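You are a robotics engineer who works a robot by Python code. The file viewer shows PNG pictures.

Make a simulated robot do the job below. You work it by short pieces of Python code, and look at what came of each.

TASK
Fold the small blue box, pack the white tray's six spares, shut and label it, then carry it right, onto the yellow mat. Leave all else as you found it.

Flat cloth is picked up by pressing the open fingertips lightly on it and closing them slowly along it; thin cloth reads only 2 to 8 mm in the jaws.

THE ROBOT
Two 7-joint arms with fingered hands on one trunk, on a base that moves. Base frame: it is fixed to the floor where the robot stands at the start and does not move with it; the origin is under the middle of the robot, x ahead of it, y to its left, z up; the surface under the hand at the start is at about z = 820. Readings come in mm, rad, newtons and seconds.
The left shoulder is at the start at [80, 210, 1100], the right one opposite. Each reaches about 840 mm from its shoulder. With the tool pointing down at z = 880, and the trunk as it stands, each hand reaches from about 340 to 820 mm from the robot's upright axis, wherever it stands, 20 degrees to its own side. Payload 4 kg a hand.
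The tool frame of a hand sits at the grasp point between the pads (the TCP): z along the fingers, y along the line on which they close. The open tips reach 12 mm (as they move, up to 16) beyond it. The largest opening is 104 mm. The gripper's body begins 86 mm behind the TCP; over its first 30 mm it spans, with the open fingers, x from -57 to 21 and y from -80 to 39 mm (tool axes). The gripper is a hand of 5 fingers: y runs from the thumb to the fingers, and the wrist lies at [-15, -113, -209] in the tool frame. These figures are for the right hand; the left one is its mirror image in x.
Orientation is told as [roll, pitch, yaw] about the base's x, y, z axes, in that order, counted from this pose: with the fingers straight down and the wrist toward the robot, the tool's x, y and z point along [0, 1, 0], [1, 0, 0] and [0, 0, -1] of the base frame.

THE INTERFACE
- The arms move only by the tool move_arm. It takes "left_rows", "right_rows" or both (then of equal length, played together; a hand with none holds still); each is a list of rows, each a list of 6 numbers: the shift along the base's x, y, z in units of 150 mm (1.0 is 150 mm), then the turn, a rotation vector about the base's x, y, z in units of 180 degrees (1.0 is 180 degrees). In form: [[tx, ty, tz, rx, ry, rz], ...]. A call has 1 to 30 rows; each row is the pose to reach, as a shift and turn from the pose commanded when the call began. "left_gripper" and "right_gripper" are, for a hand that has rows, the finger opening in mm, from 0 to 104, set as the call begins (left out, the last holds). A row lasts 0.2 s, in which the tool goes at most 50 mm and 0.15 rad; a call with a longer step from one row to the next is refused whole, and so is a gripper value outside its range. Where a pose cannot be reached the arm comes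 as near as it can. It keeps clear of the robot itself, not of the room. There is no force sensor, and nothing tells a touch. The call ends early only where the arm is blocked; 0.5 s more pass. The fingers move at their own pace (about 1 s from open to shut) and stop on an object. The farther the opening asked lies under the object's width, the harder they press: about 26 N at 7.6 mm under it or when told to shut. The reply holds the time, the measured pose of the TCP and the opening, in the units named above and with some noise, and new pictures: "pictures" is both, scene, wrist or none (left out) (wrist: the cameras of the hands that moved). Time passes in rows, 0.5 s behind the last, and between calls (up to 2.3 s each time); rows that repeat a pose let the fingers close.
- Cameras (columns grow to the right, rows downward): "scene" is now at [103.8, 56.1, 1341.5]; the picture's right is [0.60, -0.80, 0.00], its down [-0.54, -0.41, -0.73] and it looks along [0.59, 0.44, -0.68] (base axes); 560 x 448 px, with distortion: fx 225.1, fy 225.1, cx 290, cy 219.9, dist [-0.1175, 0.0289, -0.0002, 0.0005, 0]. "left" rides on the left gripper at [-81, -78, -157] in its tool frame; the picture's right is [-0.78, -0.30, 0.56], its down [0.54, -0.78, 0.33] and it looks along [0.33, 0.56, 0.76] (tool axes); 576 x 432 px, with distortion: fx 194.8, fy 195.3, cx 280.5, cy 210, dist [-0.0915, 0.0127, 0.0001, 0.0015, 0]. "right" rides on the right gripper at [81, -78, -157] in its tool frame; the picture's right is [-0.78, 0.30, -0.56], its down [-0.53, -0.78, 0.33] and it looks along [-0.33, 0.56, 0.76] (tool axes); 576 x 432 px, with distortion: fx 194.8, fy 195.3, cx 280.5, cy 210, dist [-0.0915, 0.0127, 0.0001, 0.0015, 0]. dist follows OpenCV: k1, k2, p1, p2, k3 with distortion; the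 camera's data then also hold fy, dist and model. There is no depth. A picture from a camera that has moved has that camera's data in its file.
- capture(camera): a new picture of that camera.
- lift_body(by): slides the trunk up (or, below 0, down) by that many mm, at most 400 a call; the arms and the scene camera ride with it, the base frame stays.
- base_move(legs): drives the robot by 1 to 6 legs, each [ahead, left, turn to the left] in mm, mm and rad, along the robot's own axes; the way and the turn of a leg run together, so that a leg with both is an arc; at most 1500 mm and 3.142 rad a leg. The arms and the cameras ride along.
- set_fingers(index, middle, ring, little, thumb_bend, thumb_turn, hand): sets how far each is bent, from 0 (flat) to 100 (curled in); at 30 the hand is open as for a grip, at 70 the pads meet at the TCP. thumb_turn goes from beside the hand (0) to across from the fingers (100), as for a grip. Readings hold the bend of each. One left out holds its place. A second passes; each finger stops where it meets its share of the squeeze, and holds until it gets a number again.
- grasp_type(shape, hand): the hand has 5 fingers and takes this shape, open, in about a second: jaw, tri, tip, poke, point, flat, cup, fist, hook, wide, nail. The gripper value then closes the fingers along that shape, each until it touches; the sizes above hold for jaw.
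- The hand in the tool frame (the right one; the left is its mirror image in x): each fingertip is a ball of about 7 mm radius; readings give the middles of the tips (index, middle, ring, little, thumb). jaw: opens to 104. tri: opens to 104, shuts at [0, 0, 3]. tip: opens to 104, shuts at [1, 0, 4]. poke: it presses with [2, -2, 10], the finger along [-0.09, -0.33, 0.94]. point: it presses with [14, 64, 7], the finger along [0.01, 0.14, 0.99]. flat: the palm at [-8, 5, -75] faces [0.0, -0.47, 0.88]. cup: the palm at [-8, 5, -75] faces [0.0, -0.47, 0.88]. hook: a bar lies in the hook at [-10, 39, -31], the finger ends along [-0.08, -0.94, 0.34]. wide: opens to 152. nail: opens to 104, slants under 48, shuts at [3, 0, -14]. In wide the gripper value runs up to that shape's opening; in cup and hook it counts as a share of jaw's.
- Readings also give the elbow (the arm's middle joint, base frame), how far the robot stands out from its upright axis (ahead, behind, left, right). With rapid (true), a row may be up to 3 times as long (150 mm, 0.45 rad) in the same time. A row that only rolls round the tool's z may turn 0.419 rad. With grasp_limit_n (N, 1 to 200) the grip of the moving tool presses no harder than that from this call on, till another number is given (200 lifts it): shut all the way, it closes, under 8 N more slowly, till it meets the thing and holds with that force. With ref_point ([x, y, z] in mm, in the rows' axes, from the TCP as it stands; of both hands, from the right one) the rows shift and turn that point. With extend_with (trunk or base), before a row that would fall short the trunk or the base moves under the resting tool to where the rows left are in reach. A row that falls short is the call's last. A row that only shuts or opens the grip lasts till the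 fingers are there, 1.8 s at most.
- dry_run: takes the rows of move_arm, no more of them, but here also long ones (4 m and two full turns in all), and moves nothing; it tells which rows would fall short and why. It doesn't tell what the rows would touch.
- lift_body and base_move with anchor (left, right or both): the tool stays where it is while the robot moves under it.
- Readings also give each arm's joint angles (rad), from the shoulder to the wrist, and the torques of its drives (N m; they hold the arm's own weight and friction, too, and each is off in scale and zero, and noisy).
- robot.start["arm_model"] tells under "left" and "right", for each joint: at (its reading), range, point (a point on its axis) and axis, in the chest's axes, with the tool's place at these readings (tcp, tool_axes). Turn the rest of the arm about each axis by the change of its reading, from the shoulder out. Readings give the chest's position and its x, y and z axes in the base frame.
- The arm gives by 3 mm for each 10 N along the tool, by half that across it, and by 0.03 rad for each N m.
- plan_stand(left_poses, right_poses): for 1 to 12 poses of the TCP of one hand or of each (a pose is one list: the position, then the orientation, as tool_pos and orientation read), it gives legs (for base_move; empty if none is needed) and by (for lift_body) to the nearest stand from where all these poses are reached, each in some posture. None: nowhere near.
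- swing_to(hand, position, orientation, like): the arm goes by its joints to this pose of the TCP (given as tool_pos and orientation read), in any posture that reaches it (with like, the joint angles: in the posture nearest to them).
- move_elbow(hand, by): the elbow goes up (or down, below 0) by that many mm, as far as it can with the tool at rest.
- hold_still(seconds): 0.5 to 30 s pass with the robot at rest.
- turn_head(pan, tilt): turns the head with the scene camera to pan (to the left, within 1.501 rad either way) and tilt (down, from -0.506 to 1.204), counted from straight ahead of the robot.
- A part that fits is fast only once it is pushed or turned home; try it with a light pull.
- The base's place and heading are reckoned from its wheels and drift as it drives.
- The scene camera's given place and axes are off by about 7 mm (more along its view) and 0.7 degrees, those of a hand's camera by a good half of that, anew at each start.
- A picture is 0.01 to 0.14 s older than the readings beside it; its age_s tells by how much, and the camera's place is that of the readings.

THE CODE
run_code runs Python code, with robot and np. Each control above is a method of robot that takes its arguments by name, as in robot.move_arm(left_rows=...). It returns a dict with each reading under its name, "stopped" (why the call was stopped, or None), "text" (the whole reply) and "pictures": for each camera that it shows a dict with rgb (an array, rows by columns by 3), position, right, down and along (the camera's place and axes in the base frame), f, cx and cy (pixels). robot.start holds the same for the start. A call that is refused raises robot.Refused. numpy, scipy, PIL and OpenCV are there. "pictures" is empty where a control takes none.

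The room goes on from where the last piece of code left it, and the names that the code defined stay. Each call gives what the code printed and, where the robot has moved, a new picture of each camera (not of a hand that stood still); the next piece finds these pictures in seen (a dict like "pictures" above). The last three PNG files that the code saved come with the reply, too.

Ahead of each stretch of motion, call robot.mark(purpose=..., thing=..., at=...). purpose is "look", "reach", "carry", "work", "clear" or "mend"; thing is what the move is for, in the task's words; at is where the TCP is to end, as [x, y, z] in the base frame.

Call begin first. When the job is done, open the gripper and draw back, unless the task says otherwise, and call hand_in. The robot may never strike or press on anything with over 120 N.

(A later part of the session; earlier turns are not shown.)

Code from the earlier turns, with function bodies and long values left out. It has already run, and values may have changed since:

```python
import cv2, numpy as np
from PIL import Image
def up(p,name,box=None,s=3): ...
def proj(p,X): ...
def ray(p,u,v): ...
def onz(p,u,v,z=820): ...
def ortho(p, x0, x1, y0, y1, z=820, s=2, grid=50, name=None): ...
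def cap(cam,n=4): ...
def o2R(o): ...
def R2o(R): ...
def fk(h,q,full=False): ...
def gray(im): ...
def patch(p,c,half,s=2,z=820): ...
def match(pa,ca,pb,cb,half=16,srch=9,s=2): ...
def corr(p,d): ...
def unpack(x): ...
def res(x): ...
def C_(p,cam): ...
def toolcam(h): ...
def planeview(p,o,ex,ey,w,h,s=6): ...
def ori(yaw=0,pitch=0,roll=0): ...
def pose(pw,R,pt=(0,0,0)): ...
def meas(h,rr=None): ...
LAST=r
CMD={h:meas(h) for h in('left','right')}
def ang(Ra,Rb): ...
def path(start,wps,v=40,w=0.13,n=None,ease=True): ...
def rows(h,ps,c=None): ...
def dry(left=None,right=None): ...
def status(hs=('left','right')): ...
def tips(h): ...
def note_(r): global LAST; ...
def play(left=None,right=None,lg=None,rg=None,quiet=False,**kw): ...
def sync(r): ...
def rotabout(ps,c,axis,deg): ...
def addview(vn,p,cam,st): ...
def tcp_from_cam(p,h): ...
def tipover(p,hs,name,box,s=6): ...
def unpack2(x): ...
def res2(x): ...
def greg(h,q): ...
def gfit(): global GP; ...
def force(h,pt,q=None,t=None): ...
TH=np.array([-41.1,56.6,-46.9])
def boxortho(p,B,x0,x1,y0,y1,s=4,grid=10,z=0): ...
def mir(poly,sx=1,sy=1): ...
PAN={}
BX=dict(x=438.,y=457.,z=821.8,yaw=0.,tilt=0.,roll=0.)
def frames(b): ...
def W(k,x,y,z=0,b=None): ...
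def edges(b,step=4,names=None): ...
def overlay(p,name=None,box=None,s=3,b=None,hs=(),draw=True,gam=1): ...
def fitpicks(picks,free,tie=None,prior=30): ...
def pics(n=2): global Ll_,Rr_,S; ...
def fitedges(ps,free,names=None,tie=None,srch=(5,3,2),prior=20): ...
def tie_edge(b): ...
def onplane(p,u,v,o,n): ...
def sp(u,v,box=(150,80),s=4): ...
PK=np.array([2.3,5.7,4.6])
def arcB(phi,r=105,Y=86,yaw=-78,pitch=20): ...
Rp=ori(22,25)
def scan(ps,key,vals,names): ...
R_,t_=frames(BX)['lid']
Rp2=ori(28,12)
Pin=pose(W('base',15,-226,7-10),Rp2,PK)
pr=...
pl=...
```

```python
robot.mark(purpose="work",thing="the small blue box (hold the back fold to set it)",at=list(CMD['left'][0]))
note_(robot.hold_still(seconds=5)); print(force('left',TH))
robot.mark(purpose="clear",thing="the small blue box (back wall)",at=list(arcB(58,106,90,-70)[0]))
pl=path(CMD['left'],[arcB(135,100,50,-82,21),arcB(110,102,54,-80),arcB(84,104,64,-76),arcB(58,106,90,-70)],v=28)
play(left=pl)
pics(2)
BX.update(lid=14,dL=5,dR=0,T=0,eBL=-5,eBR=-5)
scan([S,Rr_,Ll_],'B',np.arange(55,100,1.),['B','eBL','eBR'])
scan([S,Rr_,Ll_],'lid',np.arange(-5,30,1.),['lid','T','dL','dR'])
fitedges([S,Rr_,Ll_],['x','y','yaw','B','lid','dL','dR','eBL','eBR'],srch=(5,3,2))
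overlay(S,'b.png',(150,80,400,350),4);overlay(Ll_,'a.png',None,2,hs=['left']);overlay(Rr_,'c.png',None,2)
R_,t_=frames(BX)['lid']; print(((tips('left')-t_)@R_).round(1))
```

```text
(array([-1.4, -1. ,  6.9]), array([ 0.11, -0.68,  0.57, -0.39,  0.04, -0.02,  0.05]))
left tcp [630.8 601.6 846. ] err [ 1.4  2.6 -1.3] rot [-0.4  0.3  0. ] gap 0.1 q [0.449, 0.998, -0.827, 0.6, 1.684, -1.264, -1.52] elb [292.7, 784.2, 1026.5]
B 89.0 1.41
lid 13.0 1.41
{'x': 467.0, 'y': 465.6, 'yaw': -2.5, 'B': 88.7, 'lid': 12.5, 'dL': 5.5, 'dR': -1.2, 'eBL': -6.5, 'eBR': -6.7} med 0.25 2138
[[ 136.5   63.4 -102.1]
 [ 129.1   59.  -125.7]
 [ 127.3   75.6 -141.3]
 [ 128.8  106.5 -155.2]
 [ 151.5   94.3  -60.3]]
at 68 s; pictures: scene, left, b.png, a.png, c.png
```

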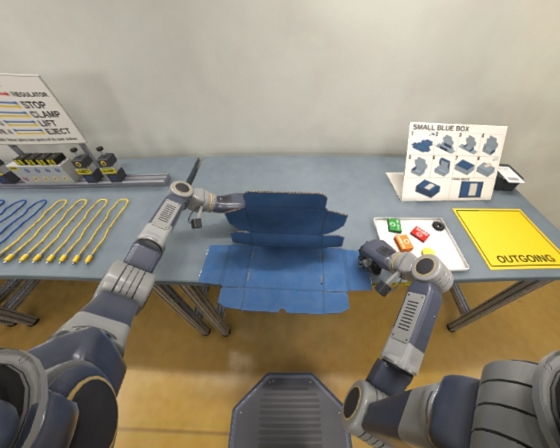

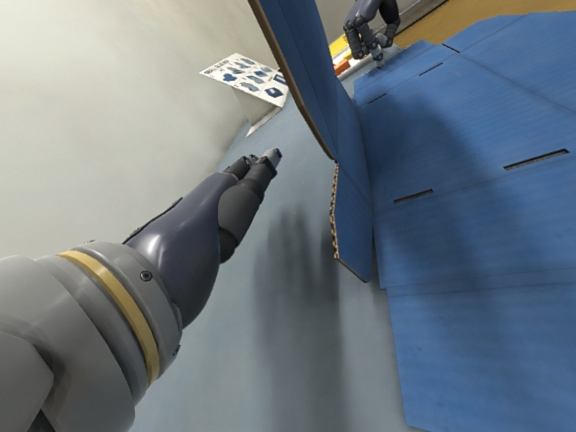

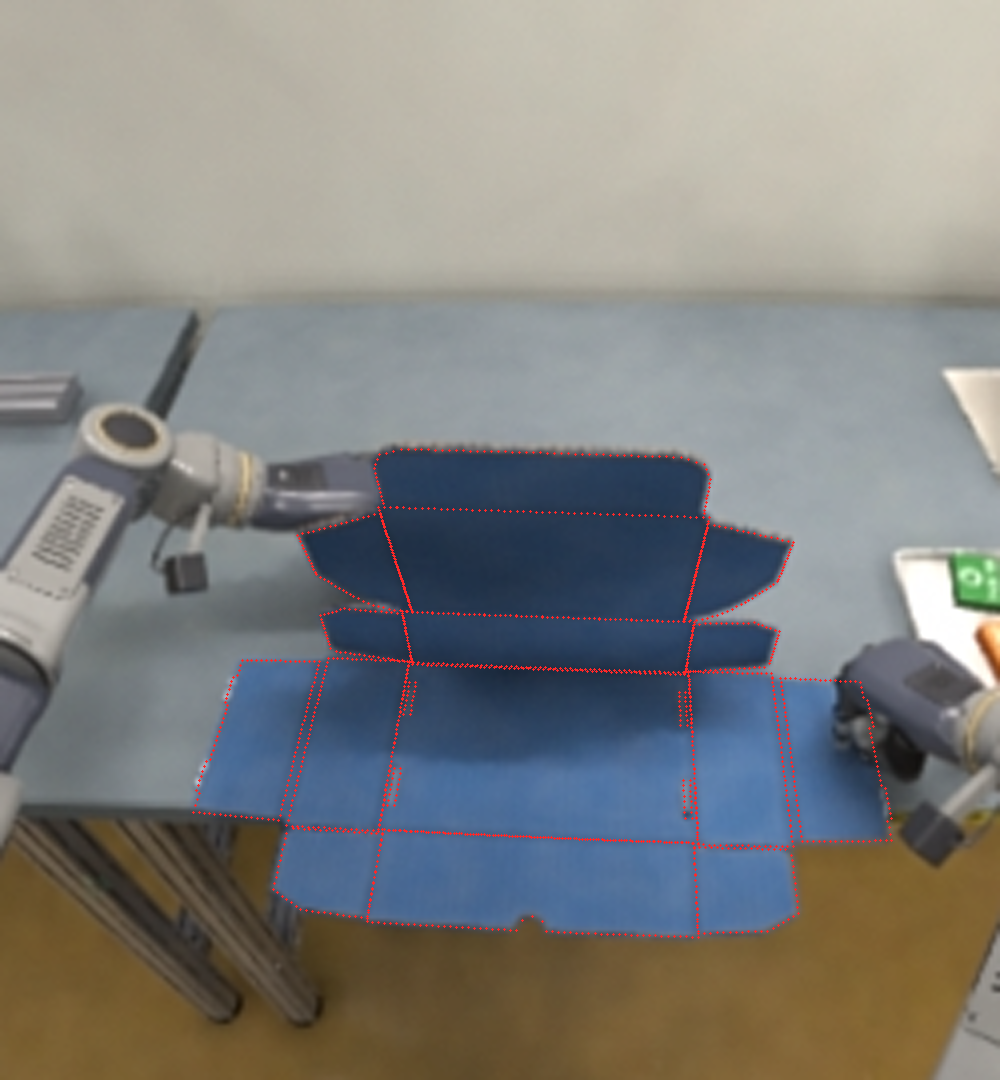

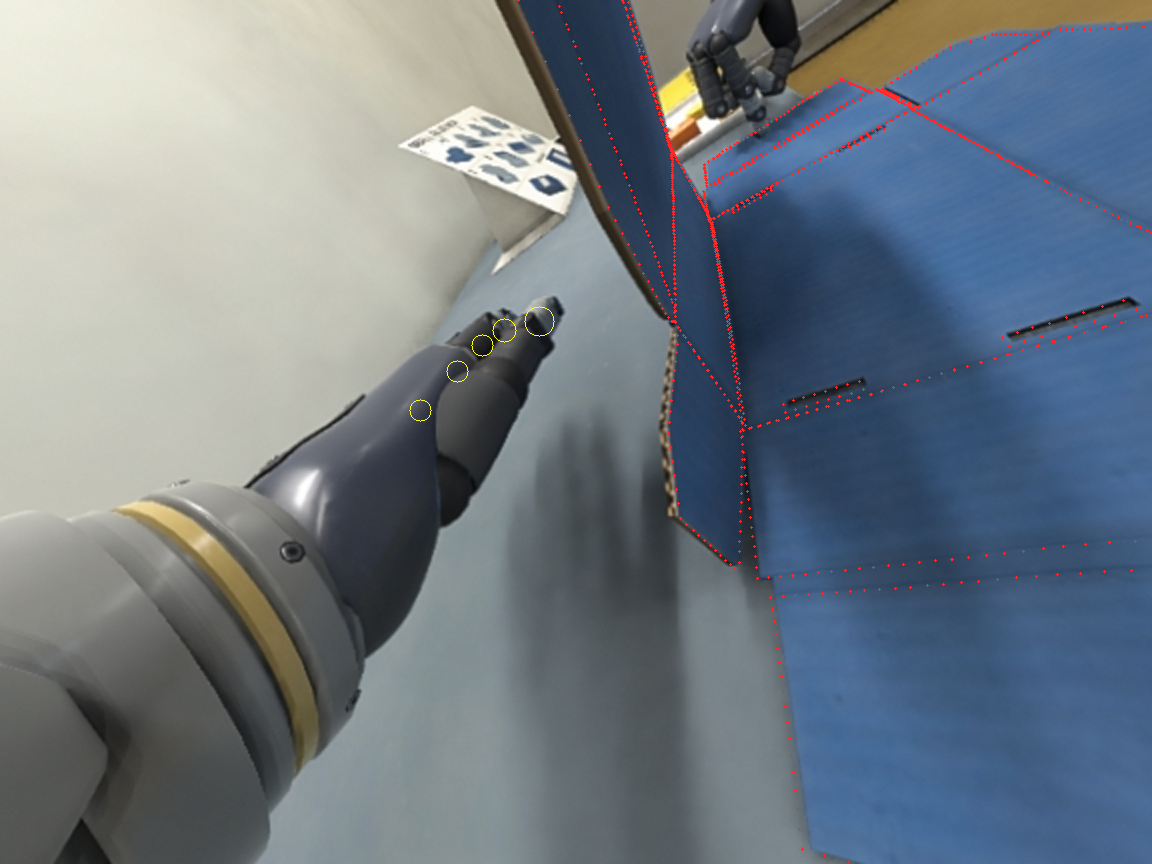

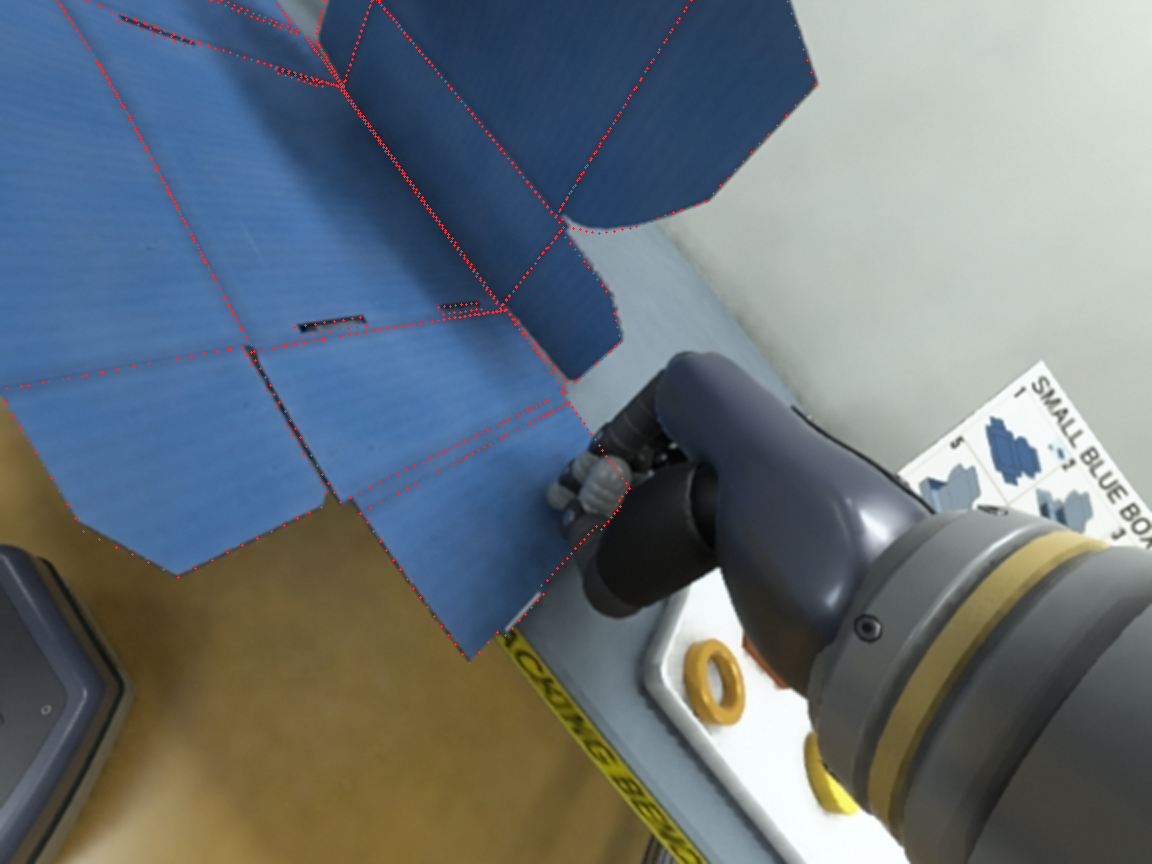

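```python
RING=np.array([31.9,97.9,-23.8])
def bp(X,Y,Z,yaw,pitch,pt,roll=0): return pose(W('base',X,Y,Z),ori(yaw+BX['yaw'],pitch,roll),pt)
def arcF(th,r=56,Y=86,yaw=-40,pitch=29):
    a=np.radians(th); return bp(-74.3-r*np.cos(a)-8*np.sin(a),Y,-1+r*np.sin(a)-8*np.cos(a),yaw,pitch,RING)
Pin=bp(19,-8,7-14,66,-3,PK)
robot.mark(purpose="reach",thing="the small blue box (front wall, and a pin on its base)",at=list(arcF(-4)[0]))
pl=path(CMD['left'],[bp(170,190,95,-64,20,RING),bp(90,235,92,-58,22,RING),bp(-60,215,70,-48,26,RING),bp(-164,150,22,-40,30,RING),bp(-163,115,-14,-40,30,RING),arcF(-5,56,86,-40,30)],v=40)
pr=path(CMD['right'],[bp(15,-222,24,33,10,PK),bp(12,-120,34,50,4,PK),bp(17,-14,26,66,-3,PK),bp(19,-8,10,66,-3,PK),Pin],v=30)
print(len(pl),len(pr)); dry(left=pl,right=pr)
```

```text
18 11
every row is in reach
left fingertips at the last pose, as now bent (base frame): [[309.0, 527.0, 808.0], [333.0, 536.0, 807.0], [340.0, 557.0, 808.0], [337.0, 591.0, 807.0], [256.0, 536.0, 807.0]]
right fingertips at the last pose, as now bent (base frame): [[483.0, 451.0, 817.0], [493.0, 445.0, 867.0], [505.0, 435.0, 875.0], [515.0, 428.0, 883.0], [479.0, 452.0, 861.0]]
at 68 s; pictures: scene
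```

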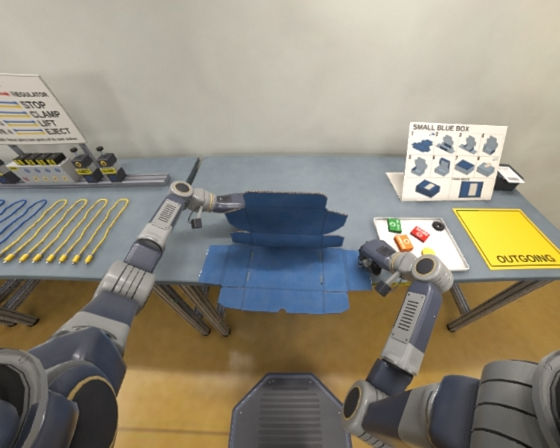

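```python
MCP=np.array([[7,25,-72],[-11,25,-73],[-27,21,-73],[-42,13,-69.]]); FL=[86,96,88,71]
def finger(i,tip):
    m=MCP[i]; L=np.array([.5,.28,.22])*FL[i]; d=np.array(tip,float)-m; dist=np.linalg.norm(d[1:])
    best=min(np.radians(np.arange(0,115,1.)),key=lambda b:abs(abs(L[0]+L[1]*np.exp(1j*b)+L[2]*np.exp(1.7j*b))-dist))
    e=L[0]+L[1]*np.exp(1j*best)+L[2]*np.exp(1.7j*best); a=np.angle(d[1]+1j*d[2])-np.angle(e)
    c1=L[0]*np.exp(1j*a); c2=c1+L[1]*np.exp(1j*(a+best))
    return [m,m+[d[0]*.5,c1.real,c1.imag],m+[d[0]*.78,c2.real,c2.imag],np.array(tip,float)]
def jawtips(g):
    y=7+g/2; z=float(np.interp(g,[0,40,70,104],[4,5,5,4]))
    return np.array([[6,y,z],[-11,y,z-.5],[-27.5,y+1,0],[-42.5,y+1,np.interp(g,[0,66,104],[-12,-12,-19])],[0,-8-g/2,3]])
def handmodel(h,T):
    T=np.array(T,float)*([1,1,1] if h=='right' else [-1,1,1]); S_=[]
    def seg(a,b,ra,rb,n,nm):
        for s in np.linspace(0,1,n): S_.append((nm,np.array(a)*(1-s)+np.array(b)*s,ra*(1-s)+rb*s))
    for i,nm in enumerate(['idx','mid','ring','lit']):
        j=finger(i,T[i]); seg(j[0],j[1],10,8.5,4,nm+'P'); seg(j[1],j[2],8.5,7.5,3,nm+'M'); S_.append((nm+'D',(j[2]+j[3])/2,7)); S_.append((nm+'TIP',j[3],7))
    t=T[4]; cmc=np.array([3,-28,-92.])
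    if t[0]>25: mc=cmc+(t-cmc)*.48; ip=cmc+(t-cmc)*.8
    elif t[2]<-25: mc=np.array([8,-42,-52.]); ip=np.array([10,-22,-28.])
    else:
        u=np.clip((t[1]+59)/51,-.7,1); mc=np.array([2,-45+10*u,-52+4*u]); ip=t+np.array([0,6-15*u,-19+2*u])
    seg(cmc+(mc-cmc)*.2,cmc+(mc-cmc)*.7,19,17,3,'thenar'); seg(mc,ip,11,9,4,'thP'); S_.append(('thD',(ip+t)/2,7.5)); S_.append(('thTIP',t,7.5))
    for x in(8,-9,-26,-43): seg([x*.6-6,-42,-117],[x,14-(x<-30)*8,-78],18,15,5,'palm')
    seg([-15,-53,-129],[-15,-83,-169],30,38,3,'cuff'); seg([-35,-113,-209],[5,-113,-209],50,50,2,'wrist'); S_.append(('cam',np.array([86,-86,-168.]),24)); S_.append(('stalk',np.array([45,-85,-168.]),10))
    P_=np.array([s[1] for s in S_])*([1,1,1] if h=='right' else [-1,1,1])
    return [s[0] for s in S_],P_,np.array([s[2] for s in S_])
def polydist(q,poly):
    poly=np.array(poly,float); a=poly; b=np.roll(poly,-1,0); ab=b-a
    t=np.clip(((q[:,None,:2]-a)*ab).sum(2)/(ab*ab).sum(1),0,1); d=np.linalg.norm(q[:,None,:2]-(a+t[...,None]*ab),axis=2).min(1)
    x,y=q[:,0:1],q[:,1:2]; ins=(((a[:,1]>y)!=(b[:,1]>y))&(x<a[:,0]+(y-a[:,1])*ab[:,0]/np.where(ab[:,1]==0,1e-9,ab[:,1]))).sum(1)%2==1
    return np.hypot(np.where(ins,0,d),q[:,2]+1)-1
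EDGE=411
def clear1(h,ps,hm,b=None,thr=4):
    nm,P_,rad=hm; Wp=P_@ps[1].T+ps[0]; out={}
    for k,(R,t) in frames(b or BX).items():
        d=polydist((Wp-t)@R,PAN[k][3])-rad
        i=d.argmin()
        if d[i]<thr: out[k]=(nm[i],round(float(d[i]),1))
    d=np.hypot(np.maximum(EDGE-Wp[:,0],0),np.maximum(Wp[:,2]-820,0))-rad; i=d.argmin()
    if d[i]<thr: out['table']=(nm[i],round(float(d[i]),1))
    return out
def check(h,ps,T=None,bs=None,thr=4,other=None):
    hm=handmodel(h,T if T is not None else LAST[h+'_fingertips'])
    for i,p in enumerate(ps):
        o=clear1(h,p,hm,bs[i] if bs else None,thr)
        if other is not None:
            oh='left' if h=='right' else 'right'; om=handmodel(oh,other[1] if other[1] is not None else LAST[oh+'_fingertips']); op=other[0][min(i,len(other[0])-1)]
            A=hm[1]@p[1].T+p[0];B=om[1]@op[1].T+op[0]; d=np.linalg.norm(A[:,None]-B[None],axis=2)-hm[2][:,None]-om[2][None]; j=np.unravel_index(d.argmin(),d.shape)
            if d[j]<25: o['hand']=(hm[0][j[0]],om[0][j[1]],round(float(d[j])))
        if o: print(h[0],i,o)
def B_(**k):
    b=dict(BX); b.update(k); return b
check('left',pl,other=(pr,None)); check('right',pr)
ths=np.arange(0,151,15); A=[arcF(t) for t in ths]
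check('left',A,bs=[B_(F=t) for t in ths],other=([Pin],None)); check('right',[(Pin[0]+[0,0,14],Pin[1])]*len(ths),bs=[B_(F=t) for t in ths])
def drawhand(im,p,h,box,s):
    nm,P_,rad=handmodel(h,LAST[h+'_fingertips']); ps=meas(h); Wp=P_@ps[1].T+ps[0]
    for w,r_ in zip(Wp,rad):
        uv=(proj(p,w)-box[:2]+.5)*s; z=(w-p['position'])@p['along']
        if z>20 and np.isfinite(uv).all(): cv2.circle(im,(int(uv[0]),int(uv[1])),int(r_*p['f']/z*s),(0,255,0),1)
    return im
bx=(150,150,480,340); im=overlay(S,None,bx,4,draw=False); drawhand(im,S,'left',bx,4); drawhand(im,S,'right',bx,4); Image.fromarray(im).save('a.png')
```

```text
r 6 {'lid': ('palm', -0.3)}
r 7 {'lid': ('palm', -4.3)}
r 8 {'lid': ('palm', -7.8), 'T': ('wrist', -2.2)}
r 9 {'lid': ('palm', -8.0), 'T': ('wrist', -11.5), 'dR': ('wrist', 0.5)}
r 10 {'base': ('idxD', -6.7), 'B': ('palm', -0.1), 'lid': ('wrist', -9.4), 'T': ('wrist', -8.7), 'dR': ('wrist', -8.2), 'table': ('idxTIP', -7.0)}
l 0 {'F': ('ringD', -0.3), 'eFL': ('litTIP', 0.0)}
l 1 {'F': ('ringTIP', 0.6), 'eFL': ('litTIP', 1.2)}
l 2 {'F': ('ringTIP', 0.5), 'eFL': ('litTIP', 2.2)}
l 3 {'F': ('ringTIP', 0.5), 'eFL': ('litTIP', 3.1)}
l 4 {'F': ('ringTIP', 0.4), 'eFL': ('litTIP', 3.8)}
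l 5 {'F': ('ringTIP', 0.3)}
l 6 {'F': ('ringTIP', 0.1)}
l 7 {'F': ('ringTIP', -0.0)}
l 8 {'F': ('ringTIP', -0.1), 'eFL': ('litTIP', 3.8)}
l 9 {'F': ('ringTIP', -0.3), 'eFL': ('litTIP', 3.1)}
l 10 {'F': ('ringTIP', -0.4), 'eFL': ('litTIP', 2.2)}
r 0 {'base': ('idxTIP', 2.2), 'B': ('litP', 4.0), 'lid': ('palm', -7.1), 'T': ('wrist', -10.8), 'dR': ('wrist', -2.4)}
r 1 {'base': ('idxTIP', 2.2), 'B': ('litP', 4.0), 'lid': ('palm', -7.1), 'T': ('wrist', -10.8), 'dR': ('wrist', -2.4)}
r 2 {'base': ('idxTIP', 2.2), 'B': ('litP', 4.0), 'lid': ('palm', -7.1), 'T': ('wrist', -10.8), 'dR': ('wrist', -2.4)}
r 3 {'base': ('idxTIP', 2.2), 'B': ('litP', 4.0), 'lid': ('palm', -7.1), 'T': ('wrist', -10.8), 'dR': ('wrist', -2.4)}
r 4 {'base': ('idxTIP', 2.2), 'B': ('litP', 4.0), 'lid': ('palm', -7.1), 'T': ('wrist', -10.8), 'dR': ('wrist', -2.4)}
r 5 {'base': ('idxTIP', 2.2), 'B': ('litP', 4.0), 'lid': ('palm', -7.1), 'T': ('wrist', -10.8), 'dR': ('wrist', -2.4)}
r 6 {'base': ('idxTIP', 2.2), 'B': ('litP', 4.0), 'lid': ('palm', -7.1), 'T': ('wrist', -10.8), 'dR': ('wrist', -2.4)}
r 7 {'base': ('idxTIP', 2.2), 'B': ('litP', 4.0), 'lid': ('palm', -7.1), 'T': ('wrist', -10.8), 'dR': ('wrist', -2.4)}
r 8 {'base': ('idxTIP', 2.2), 'B': ('litP', 4.0), 'lid': ('palm', -7.1), 'T': ('wrist', -10.8), 'dR': ('wrist', -2.4)}
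r 9 {'base': ('idxTIP', 2.2), 'B': ('litP', 4.0), 'lid': ('palm', -7.1), 'T': ('wrist', -10.8), 'dR': ('wrist', -2.4)}
r 10 {'base': ('idxTIP', 2.2), 'B': ('litP', 4.0), 'lid': ('palm', -7.1), 'T': ('wrist', -10.8), 'dR': ('wrist', -2.4)}
at 68 s; pictures: a.png
```

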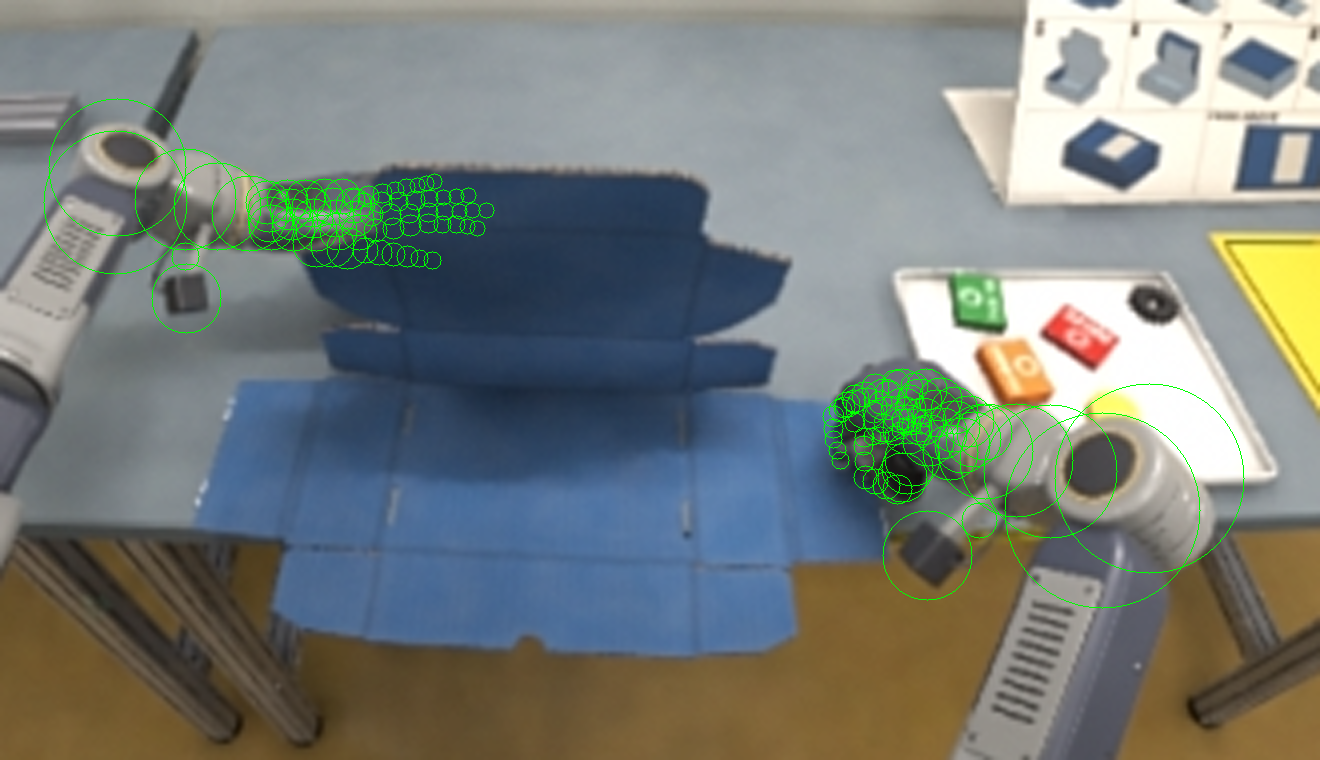

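```python
HP=handmodel('right',[[2.3,5.7,4.6],[-8.5,-2.1,-42.2],[-25.4,-8.3,-50.3],[-38.5,-9.2,-56.1],[11.5,0,-38.7]])
POKE_T=np.array([[2.3,5.7,4.6],[-8.5,-2.1,-42.2],[-25.4,-8.3,-50.3],[-38.5,-9.2,-56.1],[11.5,0,-38.7]])
def mind(ps,hm,bs,skip=('base',)):
    nm,P_,rad=hm; Wp=P_@ps[1].T+ps[0]; m=1e9
    for b in bs:
        for k,(R,t) in frames(b).items():
            if k in skip: continue
            m=min(m,(polydist((Wp-t)@R,PAN[k][3])-rad).min())
    return m
bs=[B_(F=t) for t in(110,125,140,150)]; out=[]
for Xp in(10,18):
  for yaw in(20,35,50,65):
    for pit in(-5,5,15):
      for rl in(-12,0,12):
        out.append((round(mind(bp(Xp,-10,7,yaw,pit,PK,rl),HP,bs,('base','oR','sR','iR','oL')),1),Xp,yaw,pit,rl))
print(sorted(out)[::-1][:12])
```

```text
[(np.float64(3.7), 18, 20, -5, 12), (np.float64(2.3), 18, 35, -5, 0), (np.float64(1.7), 18, 65, -5, -12), (np.float64(1.0), 18, 20, -5, 0), (np.float64(0.7), 10, 35, -5, 12), (np.float64(-0.6), 10, 50, -5, 0), (np.float64(-0.8), 18, 35, 5, 12), (np.float64(-1.0), 18, 65, 5, 0), (np.float64(-1.0), 18, 50, -5, -12), (np.float64(-1.3), 18, 65, 15, 0), (np.float64(-1.3), 18, 50, 5, 0), (np.float64(-1.3), 18, 35, -5, 12)]
at 68 s; pictures: none, as the robot has not moved
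```

```python
Pin=bp(18,-14,7-13,35,-5,PK)
pr=path(CMD['right'],[bp(13,-222,24,31,9,PK),bp(10,-120,30,33,2,PK),bp(16,-20,26,35,-5,PK),bp(18,-14,10,35,-5,PK),Pin],v=26)
check('right',pr,thr=2); check('left',pl,other=(pr,None))
play(left=pl,right=pr)
print(tips('right')[0],LAST['right_bend'],force('right',PK),tips('left'))
pics(1); fitedges([S,Rr_,Ll_],['x','y','yaw','B'],srch=(4,2))
robot.mark(purpose="work",thing="the small blue box (fold the front wall up and over)",at=list(arcF(100)[0]))
pl=path(CMD['left'],[arcF(t) for t in(10,25,40,55,70,85,100)],v=13)
play(left=pl)
pics(1); BX.update(F=100)
fitedges([S,Rr_,Ll_],['x','y','yaw','tilt','F','B','eFL'],srch=(8,4,2))
print(force('left',RING),force('right',PK))
overlay(S,'b.png',(150,150,400,400),4);overlay(Ll_,'a.png',None,2,hs=['left']);overlay(Rr_,'c.png',None,2,hs=['left'])
```

```text
r 11 {'base': ('idxD', -5.8), 'table': ('idxTIP', -7.0)}
left tcp [262.9 582.4 739.3] err [-3.3 -0.5  0.8] rot [-0.1  0.  -0.1] gap 0.1 q [1.183, -0.649, -0.068, 1.775, 1.042, -1.639, -2.087] elb [2.0, 479.8, 974.3]
right tcp [481.9 446.3 831.4] err [ 0.7  0.3 10.4] rot [ 0.5 -0.8 -0.3] gap 0.1 q [-1.119, 0.552, 1.009, 1.606, -0.195, -1.384, -0.515] elb [128.9, 382.4, 940.1]
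[477.9 446.9 829.3] [72.0, 93.0, 95.0, 96.0, 100.0, 100.0] (array([ 0.8, -3.5, 23.6]), array([ 0.23,  0.2 , -0.39, -0.23, -0.05, -0.03, -0.03])) [[307.6 527.1 808.9]
 [331.7 534.3 808.6]
 [338.5 557.6 809.4]
 [335.3 590.1 808.4]
 [254.1 534.8 807.9]]
{'x': 466.2, 'y': 466.1, 'yaw': -2.6, 'B': 86.5} med 0.3 1859
left tcp [319.1 583.2 810.6] err [-2.6  1.1  1.5] rot [-0.1 -0.5 -0.3] gap 0.1 q [1.189, -0.606, -0.297, 1.995, 0.981, -1.593, -1.758] elb [1.0, 492.2, 966.5]
{'x': 465.9, 'y': 467.1, 'yaw': -3.0, 'tilt': 0.2, 'F': 92.1, 'B': 86.3, 'eFL': 0.1} med 0.27 1660
(array([-2.3, -0.2, -0.4]), array([-0.61,  0.5 ,  0.23, -0.27,  0.05, -0.03,  0.16])) (array([-3.3, -5.2, 26.4]), array([ 0.3 ,  0.1 , -0.38, -0.18, -0.01, -0.03, -0.05]))
at 76 s; pictures: scene, right, left, b.png, a.png, c.png
```

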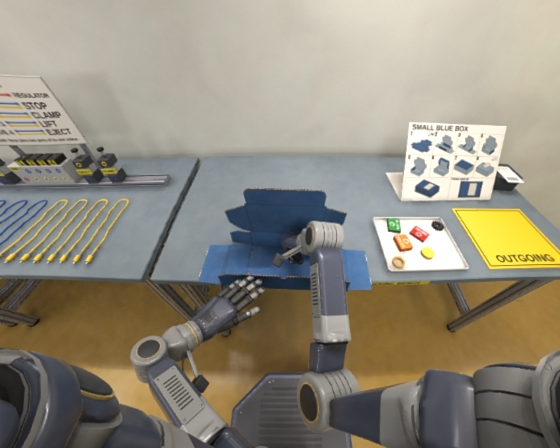

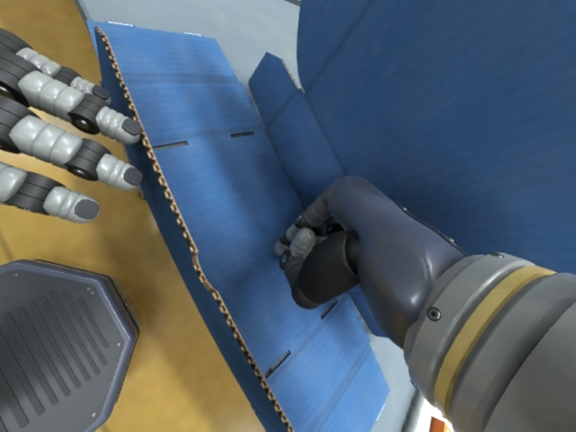

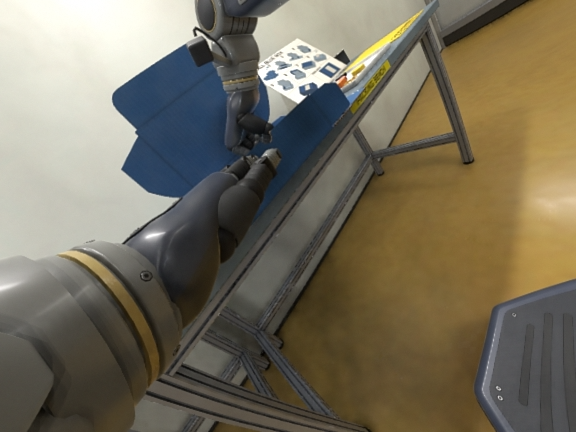

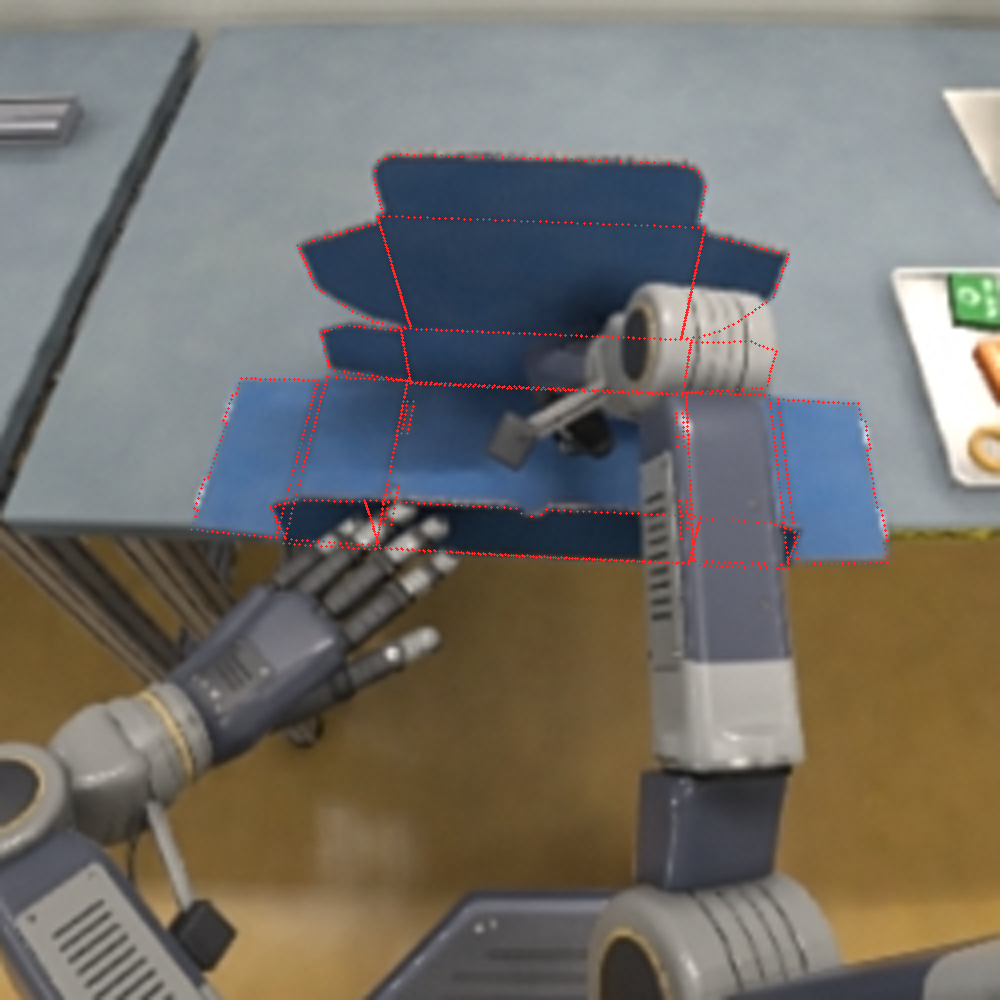

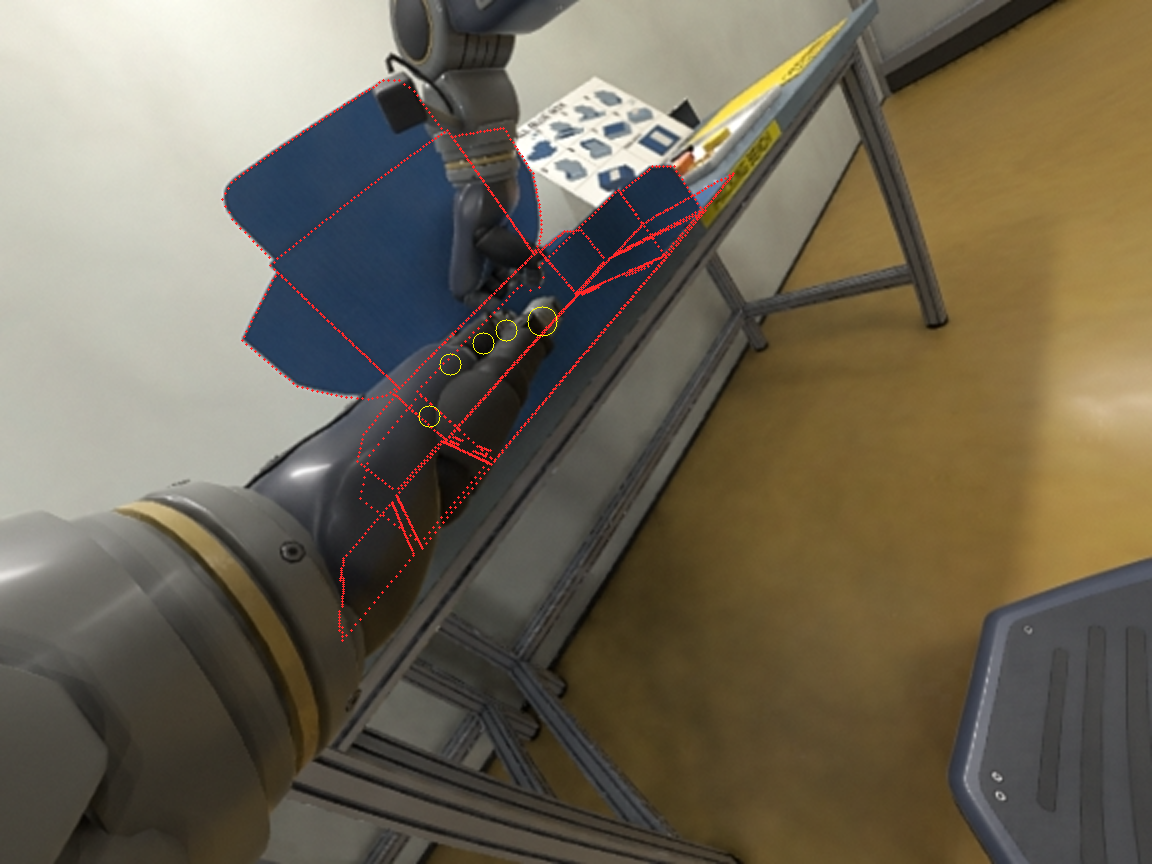

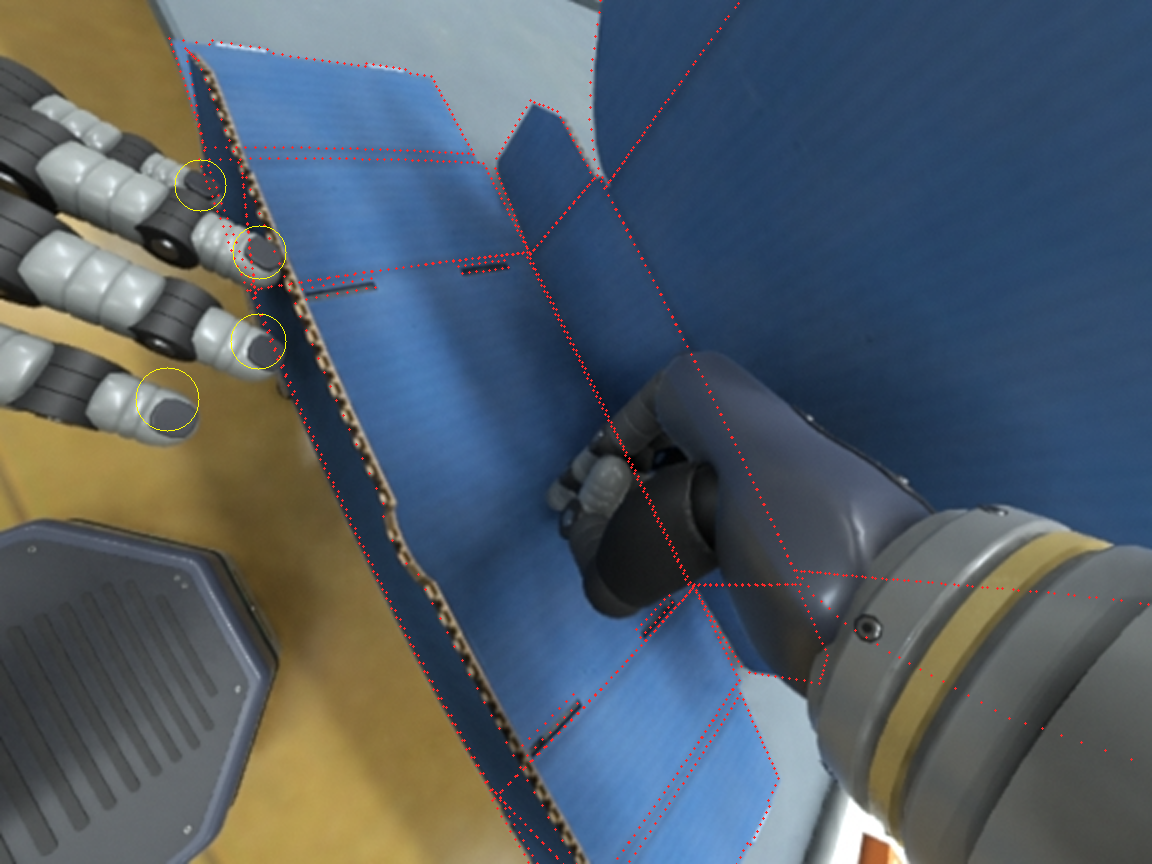

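```python
robot.mark(purpose="work",thing="the small blue box (overbend the front wall)",at=list(arcF(155,54)[0]))
pl=path(CMD['left'],[arcF(115,54),arcF(130,54),arcF(143,54),arcF(155,54)],v=12)
play(left=pl)
pics(1); BX.update(F=140,eFL=-8,eFR=-8)
scan([S,Rr_,Ll_],'F',np.arange(120,156,1.),['F'])
fitedges([S,Rr_,Ll_],['x','y','yaw','F','B','eFL','eFR'],srch=(6,4,2))
print(force('left',RING),force('right',PK),LAST['left_bend'])
overlay(S,'b.png',(150,150,400,400),4);overlay(Ll_,'a.png',None,2,hs=['left']);overlay(Rr_,'c.png',None,2,hs=['left'])
```

```text
left tcp [361.2 580.6 789.1] err [-4.4 -1.   6.5] rot [-0.5 -2.1 -0.2] gap 0.1 q [1.218, -0.49, -0.445, 1.834, 0.988, -1.464, -1.742] elb [14.0, 517.9, 944.7]
F 139.0 1.12
{'x': 466.9, 'y': 467.8, 'yaw': -3.0, 'F': 137.4, 'B': 85.9, 'eFL': -7.8, 'eFR': -7.0} med 0.28 1610
(array([-6.9,  0.8,  8. ]), array([-0.  ,  0.2 ,  0.05, -0.32,  0.04, -0.05,  0.14])) (array([-2.6, -5.7, 25.5]), array([ 0.31, -0.06, -0.45, -0.1 ,  0.01, -0.02, -0.05])) [0.0, 0.0, 0.0, 0.0, 32.0, 0.0]
at 78 s; pictures: scene, left, b.png, a.png, c.png
```

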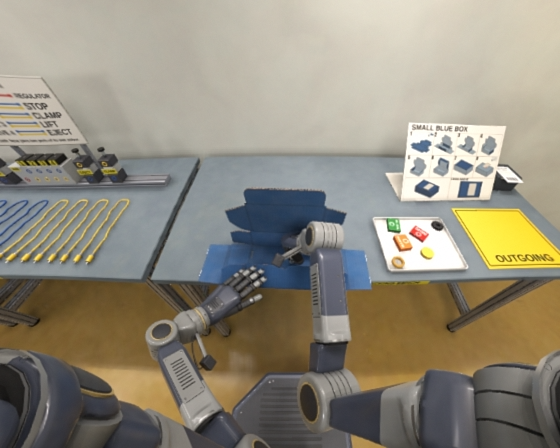

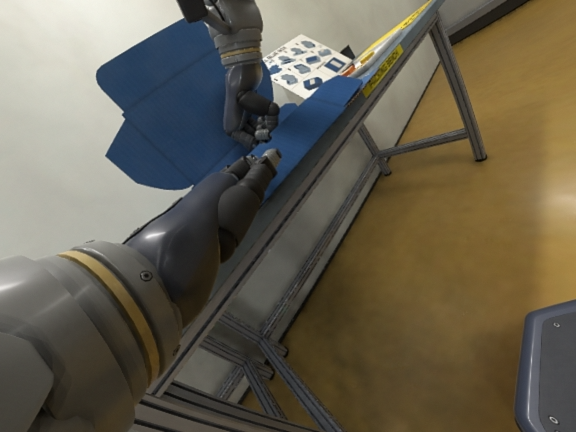

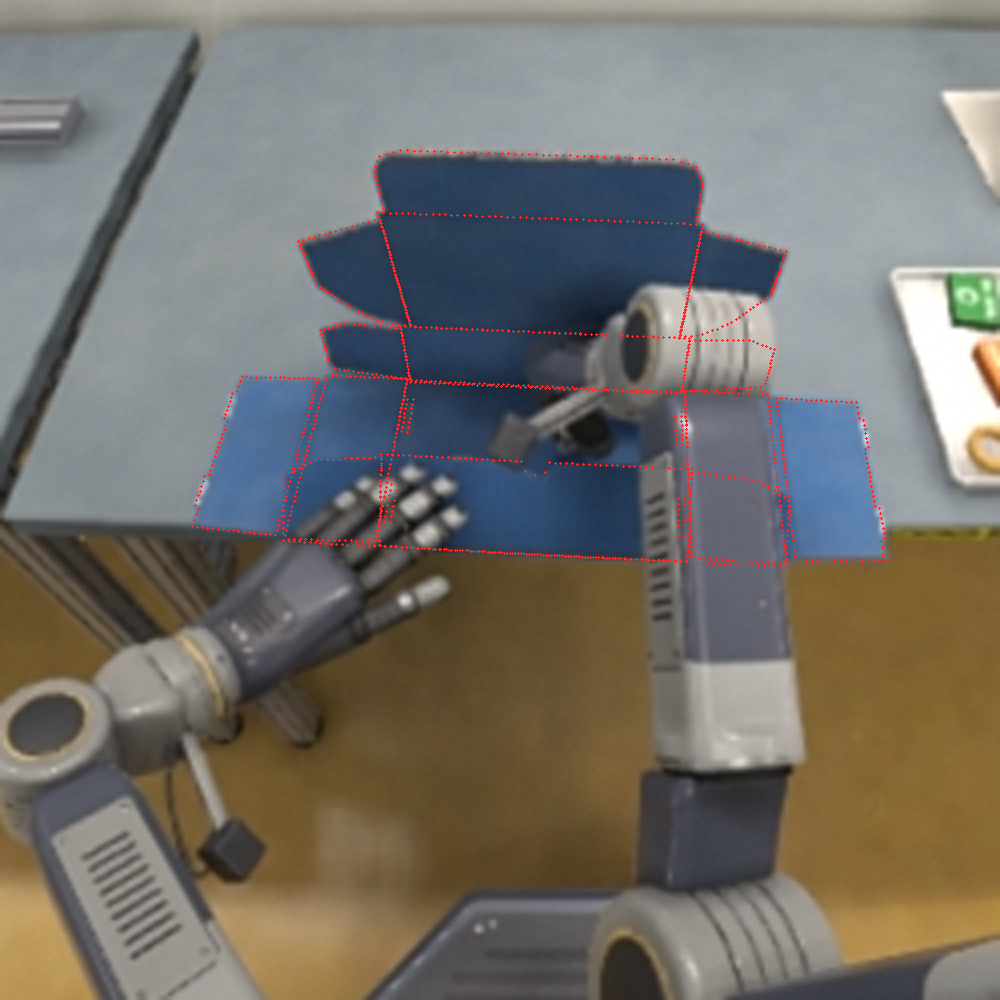

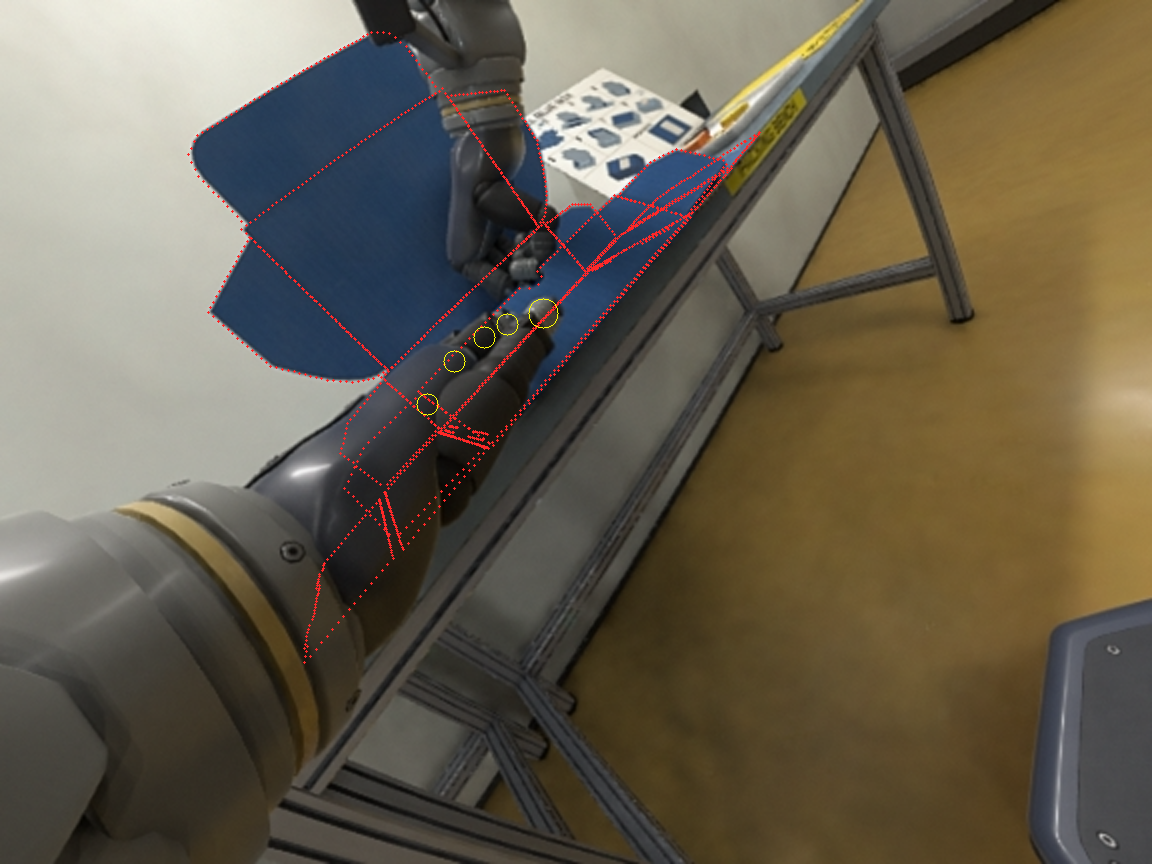

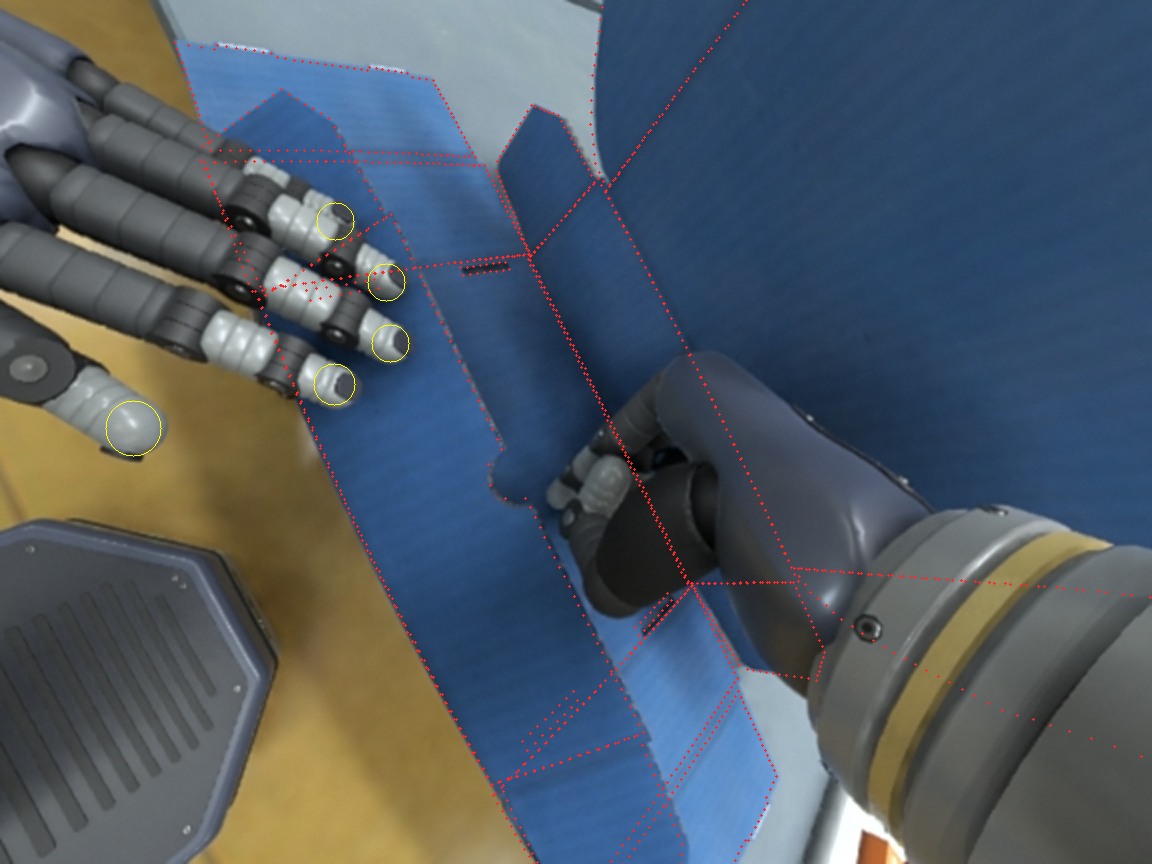

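```python
robot.mark(purpose="work",thing="the small blue box (set the front fold)",at=list(arcF(167,55)[0]))
play(left=path(CMD['left'],[arcF(167,55)],n=3))
note_(robot.hold_still(seconds=4))
pics(1); BX.update(F=143,eFL=-14,eFR=-14)
fitedges([S,Rr_,Ll_],['x','y','yaw','F','B','eFL','eFR'],srch=(6,4,2))
print(force('left',RING),force('right',PK))
overlay(Rr_,'a.png',None,2,hs=['left'])
F_at=BX['F']
if F_at>142:
    robot.mark(purpose="clear",thing="the small blue box (front wall)",at=list(arcF(62,54,110)[0]))
    play(left=path(CMD['left'],[arcF(140,54),arcF(115,54),arcF(90,54,92),arcF(62,54,110)],v=20))
    pics(2); BX.update(eFL=-5,eFR=-5)
    scan([S,Rr_,Ll_],'F',np.arange(60,105,1.),['F','eFL','eFR'])
    fitedges([S,Rr_,Ll_],['x','y','yaw','F','B','eFL','eFR','lid'],srch=(6,4,2))
    overlay(S,'b.png',(150,150,400,400),4);overlay(Rr_,'c.png',None,2,hs=['left'])
```

```text
left tcp [368.  581.7 782.1] err [-5.1 -0.5  9.4] rot [-0.9 -3.9 -0.7] gap 0.1 q [1.22, -0.461, -0.456, 1.778, 1.026, -1.45, -1.784] elb [18.1, 525.5, 940.4]
{'x': 466.4, 'y': 467.2, 'yaw': -3.0, 'F': 139.8, 'B': 86.2, 'eFL': -15.7, 'eFR': -16.3} med 0.26 1646
(array([-12.9,   0.4,  20.7]), array([-0.53,  0.41,  0.14, -0.05,  0.01,  0.  ,  0.03])) (array([ 5.5, -2.3, 20.7]), array([ 0.31, -0.16, -0.5 , -0.05,  0.02, -0.01, -0.  ]))
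at 83 s; pictures: scene, left, a.png
```

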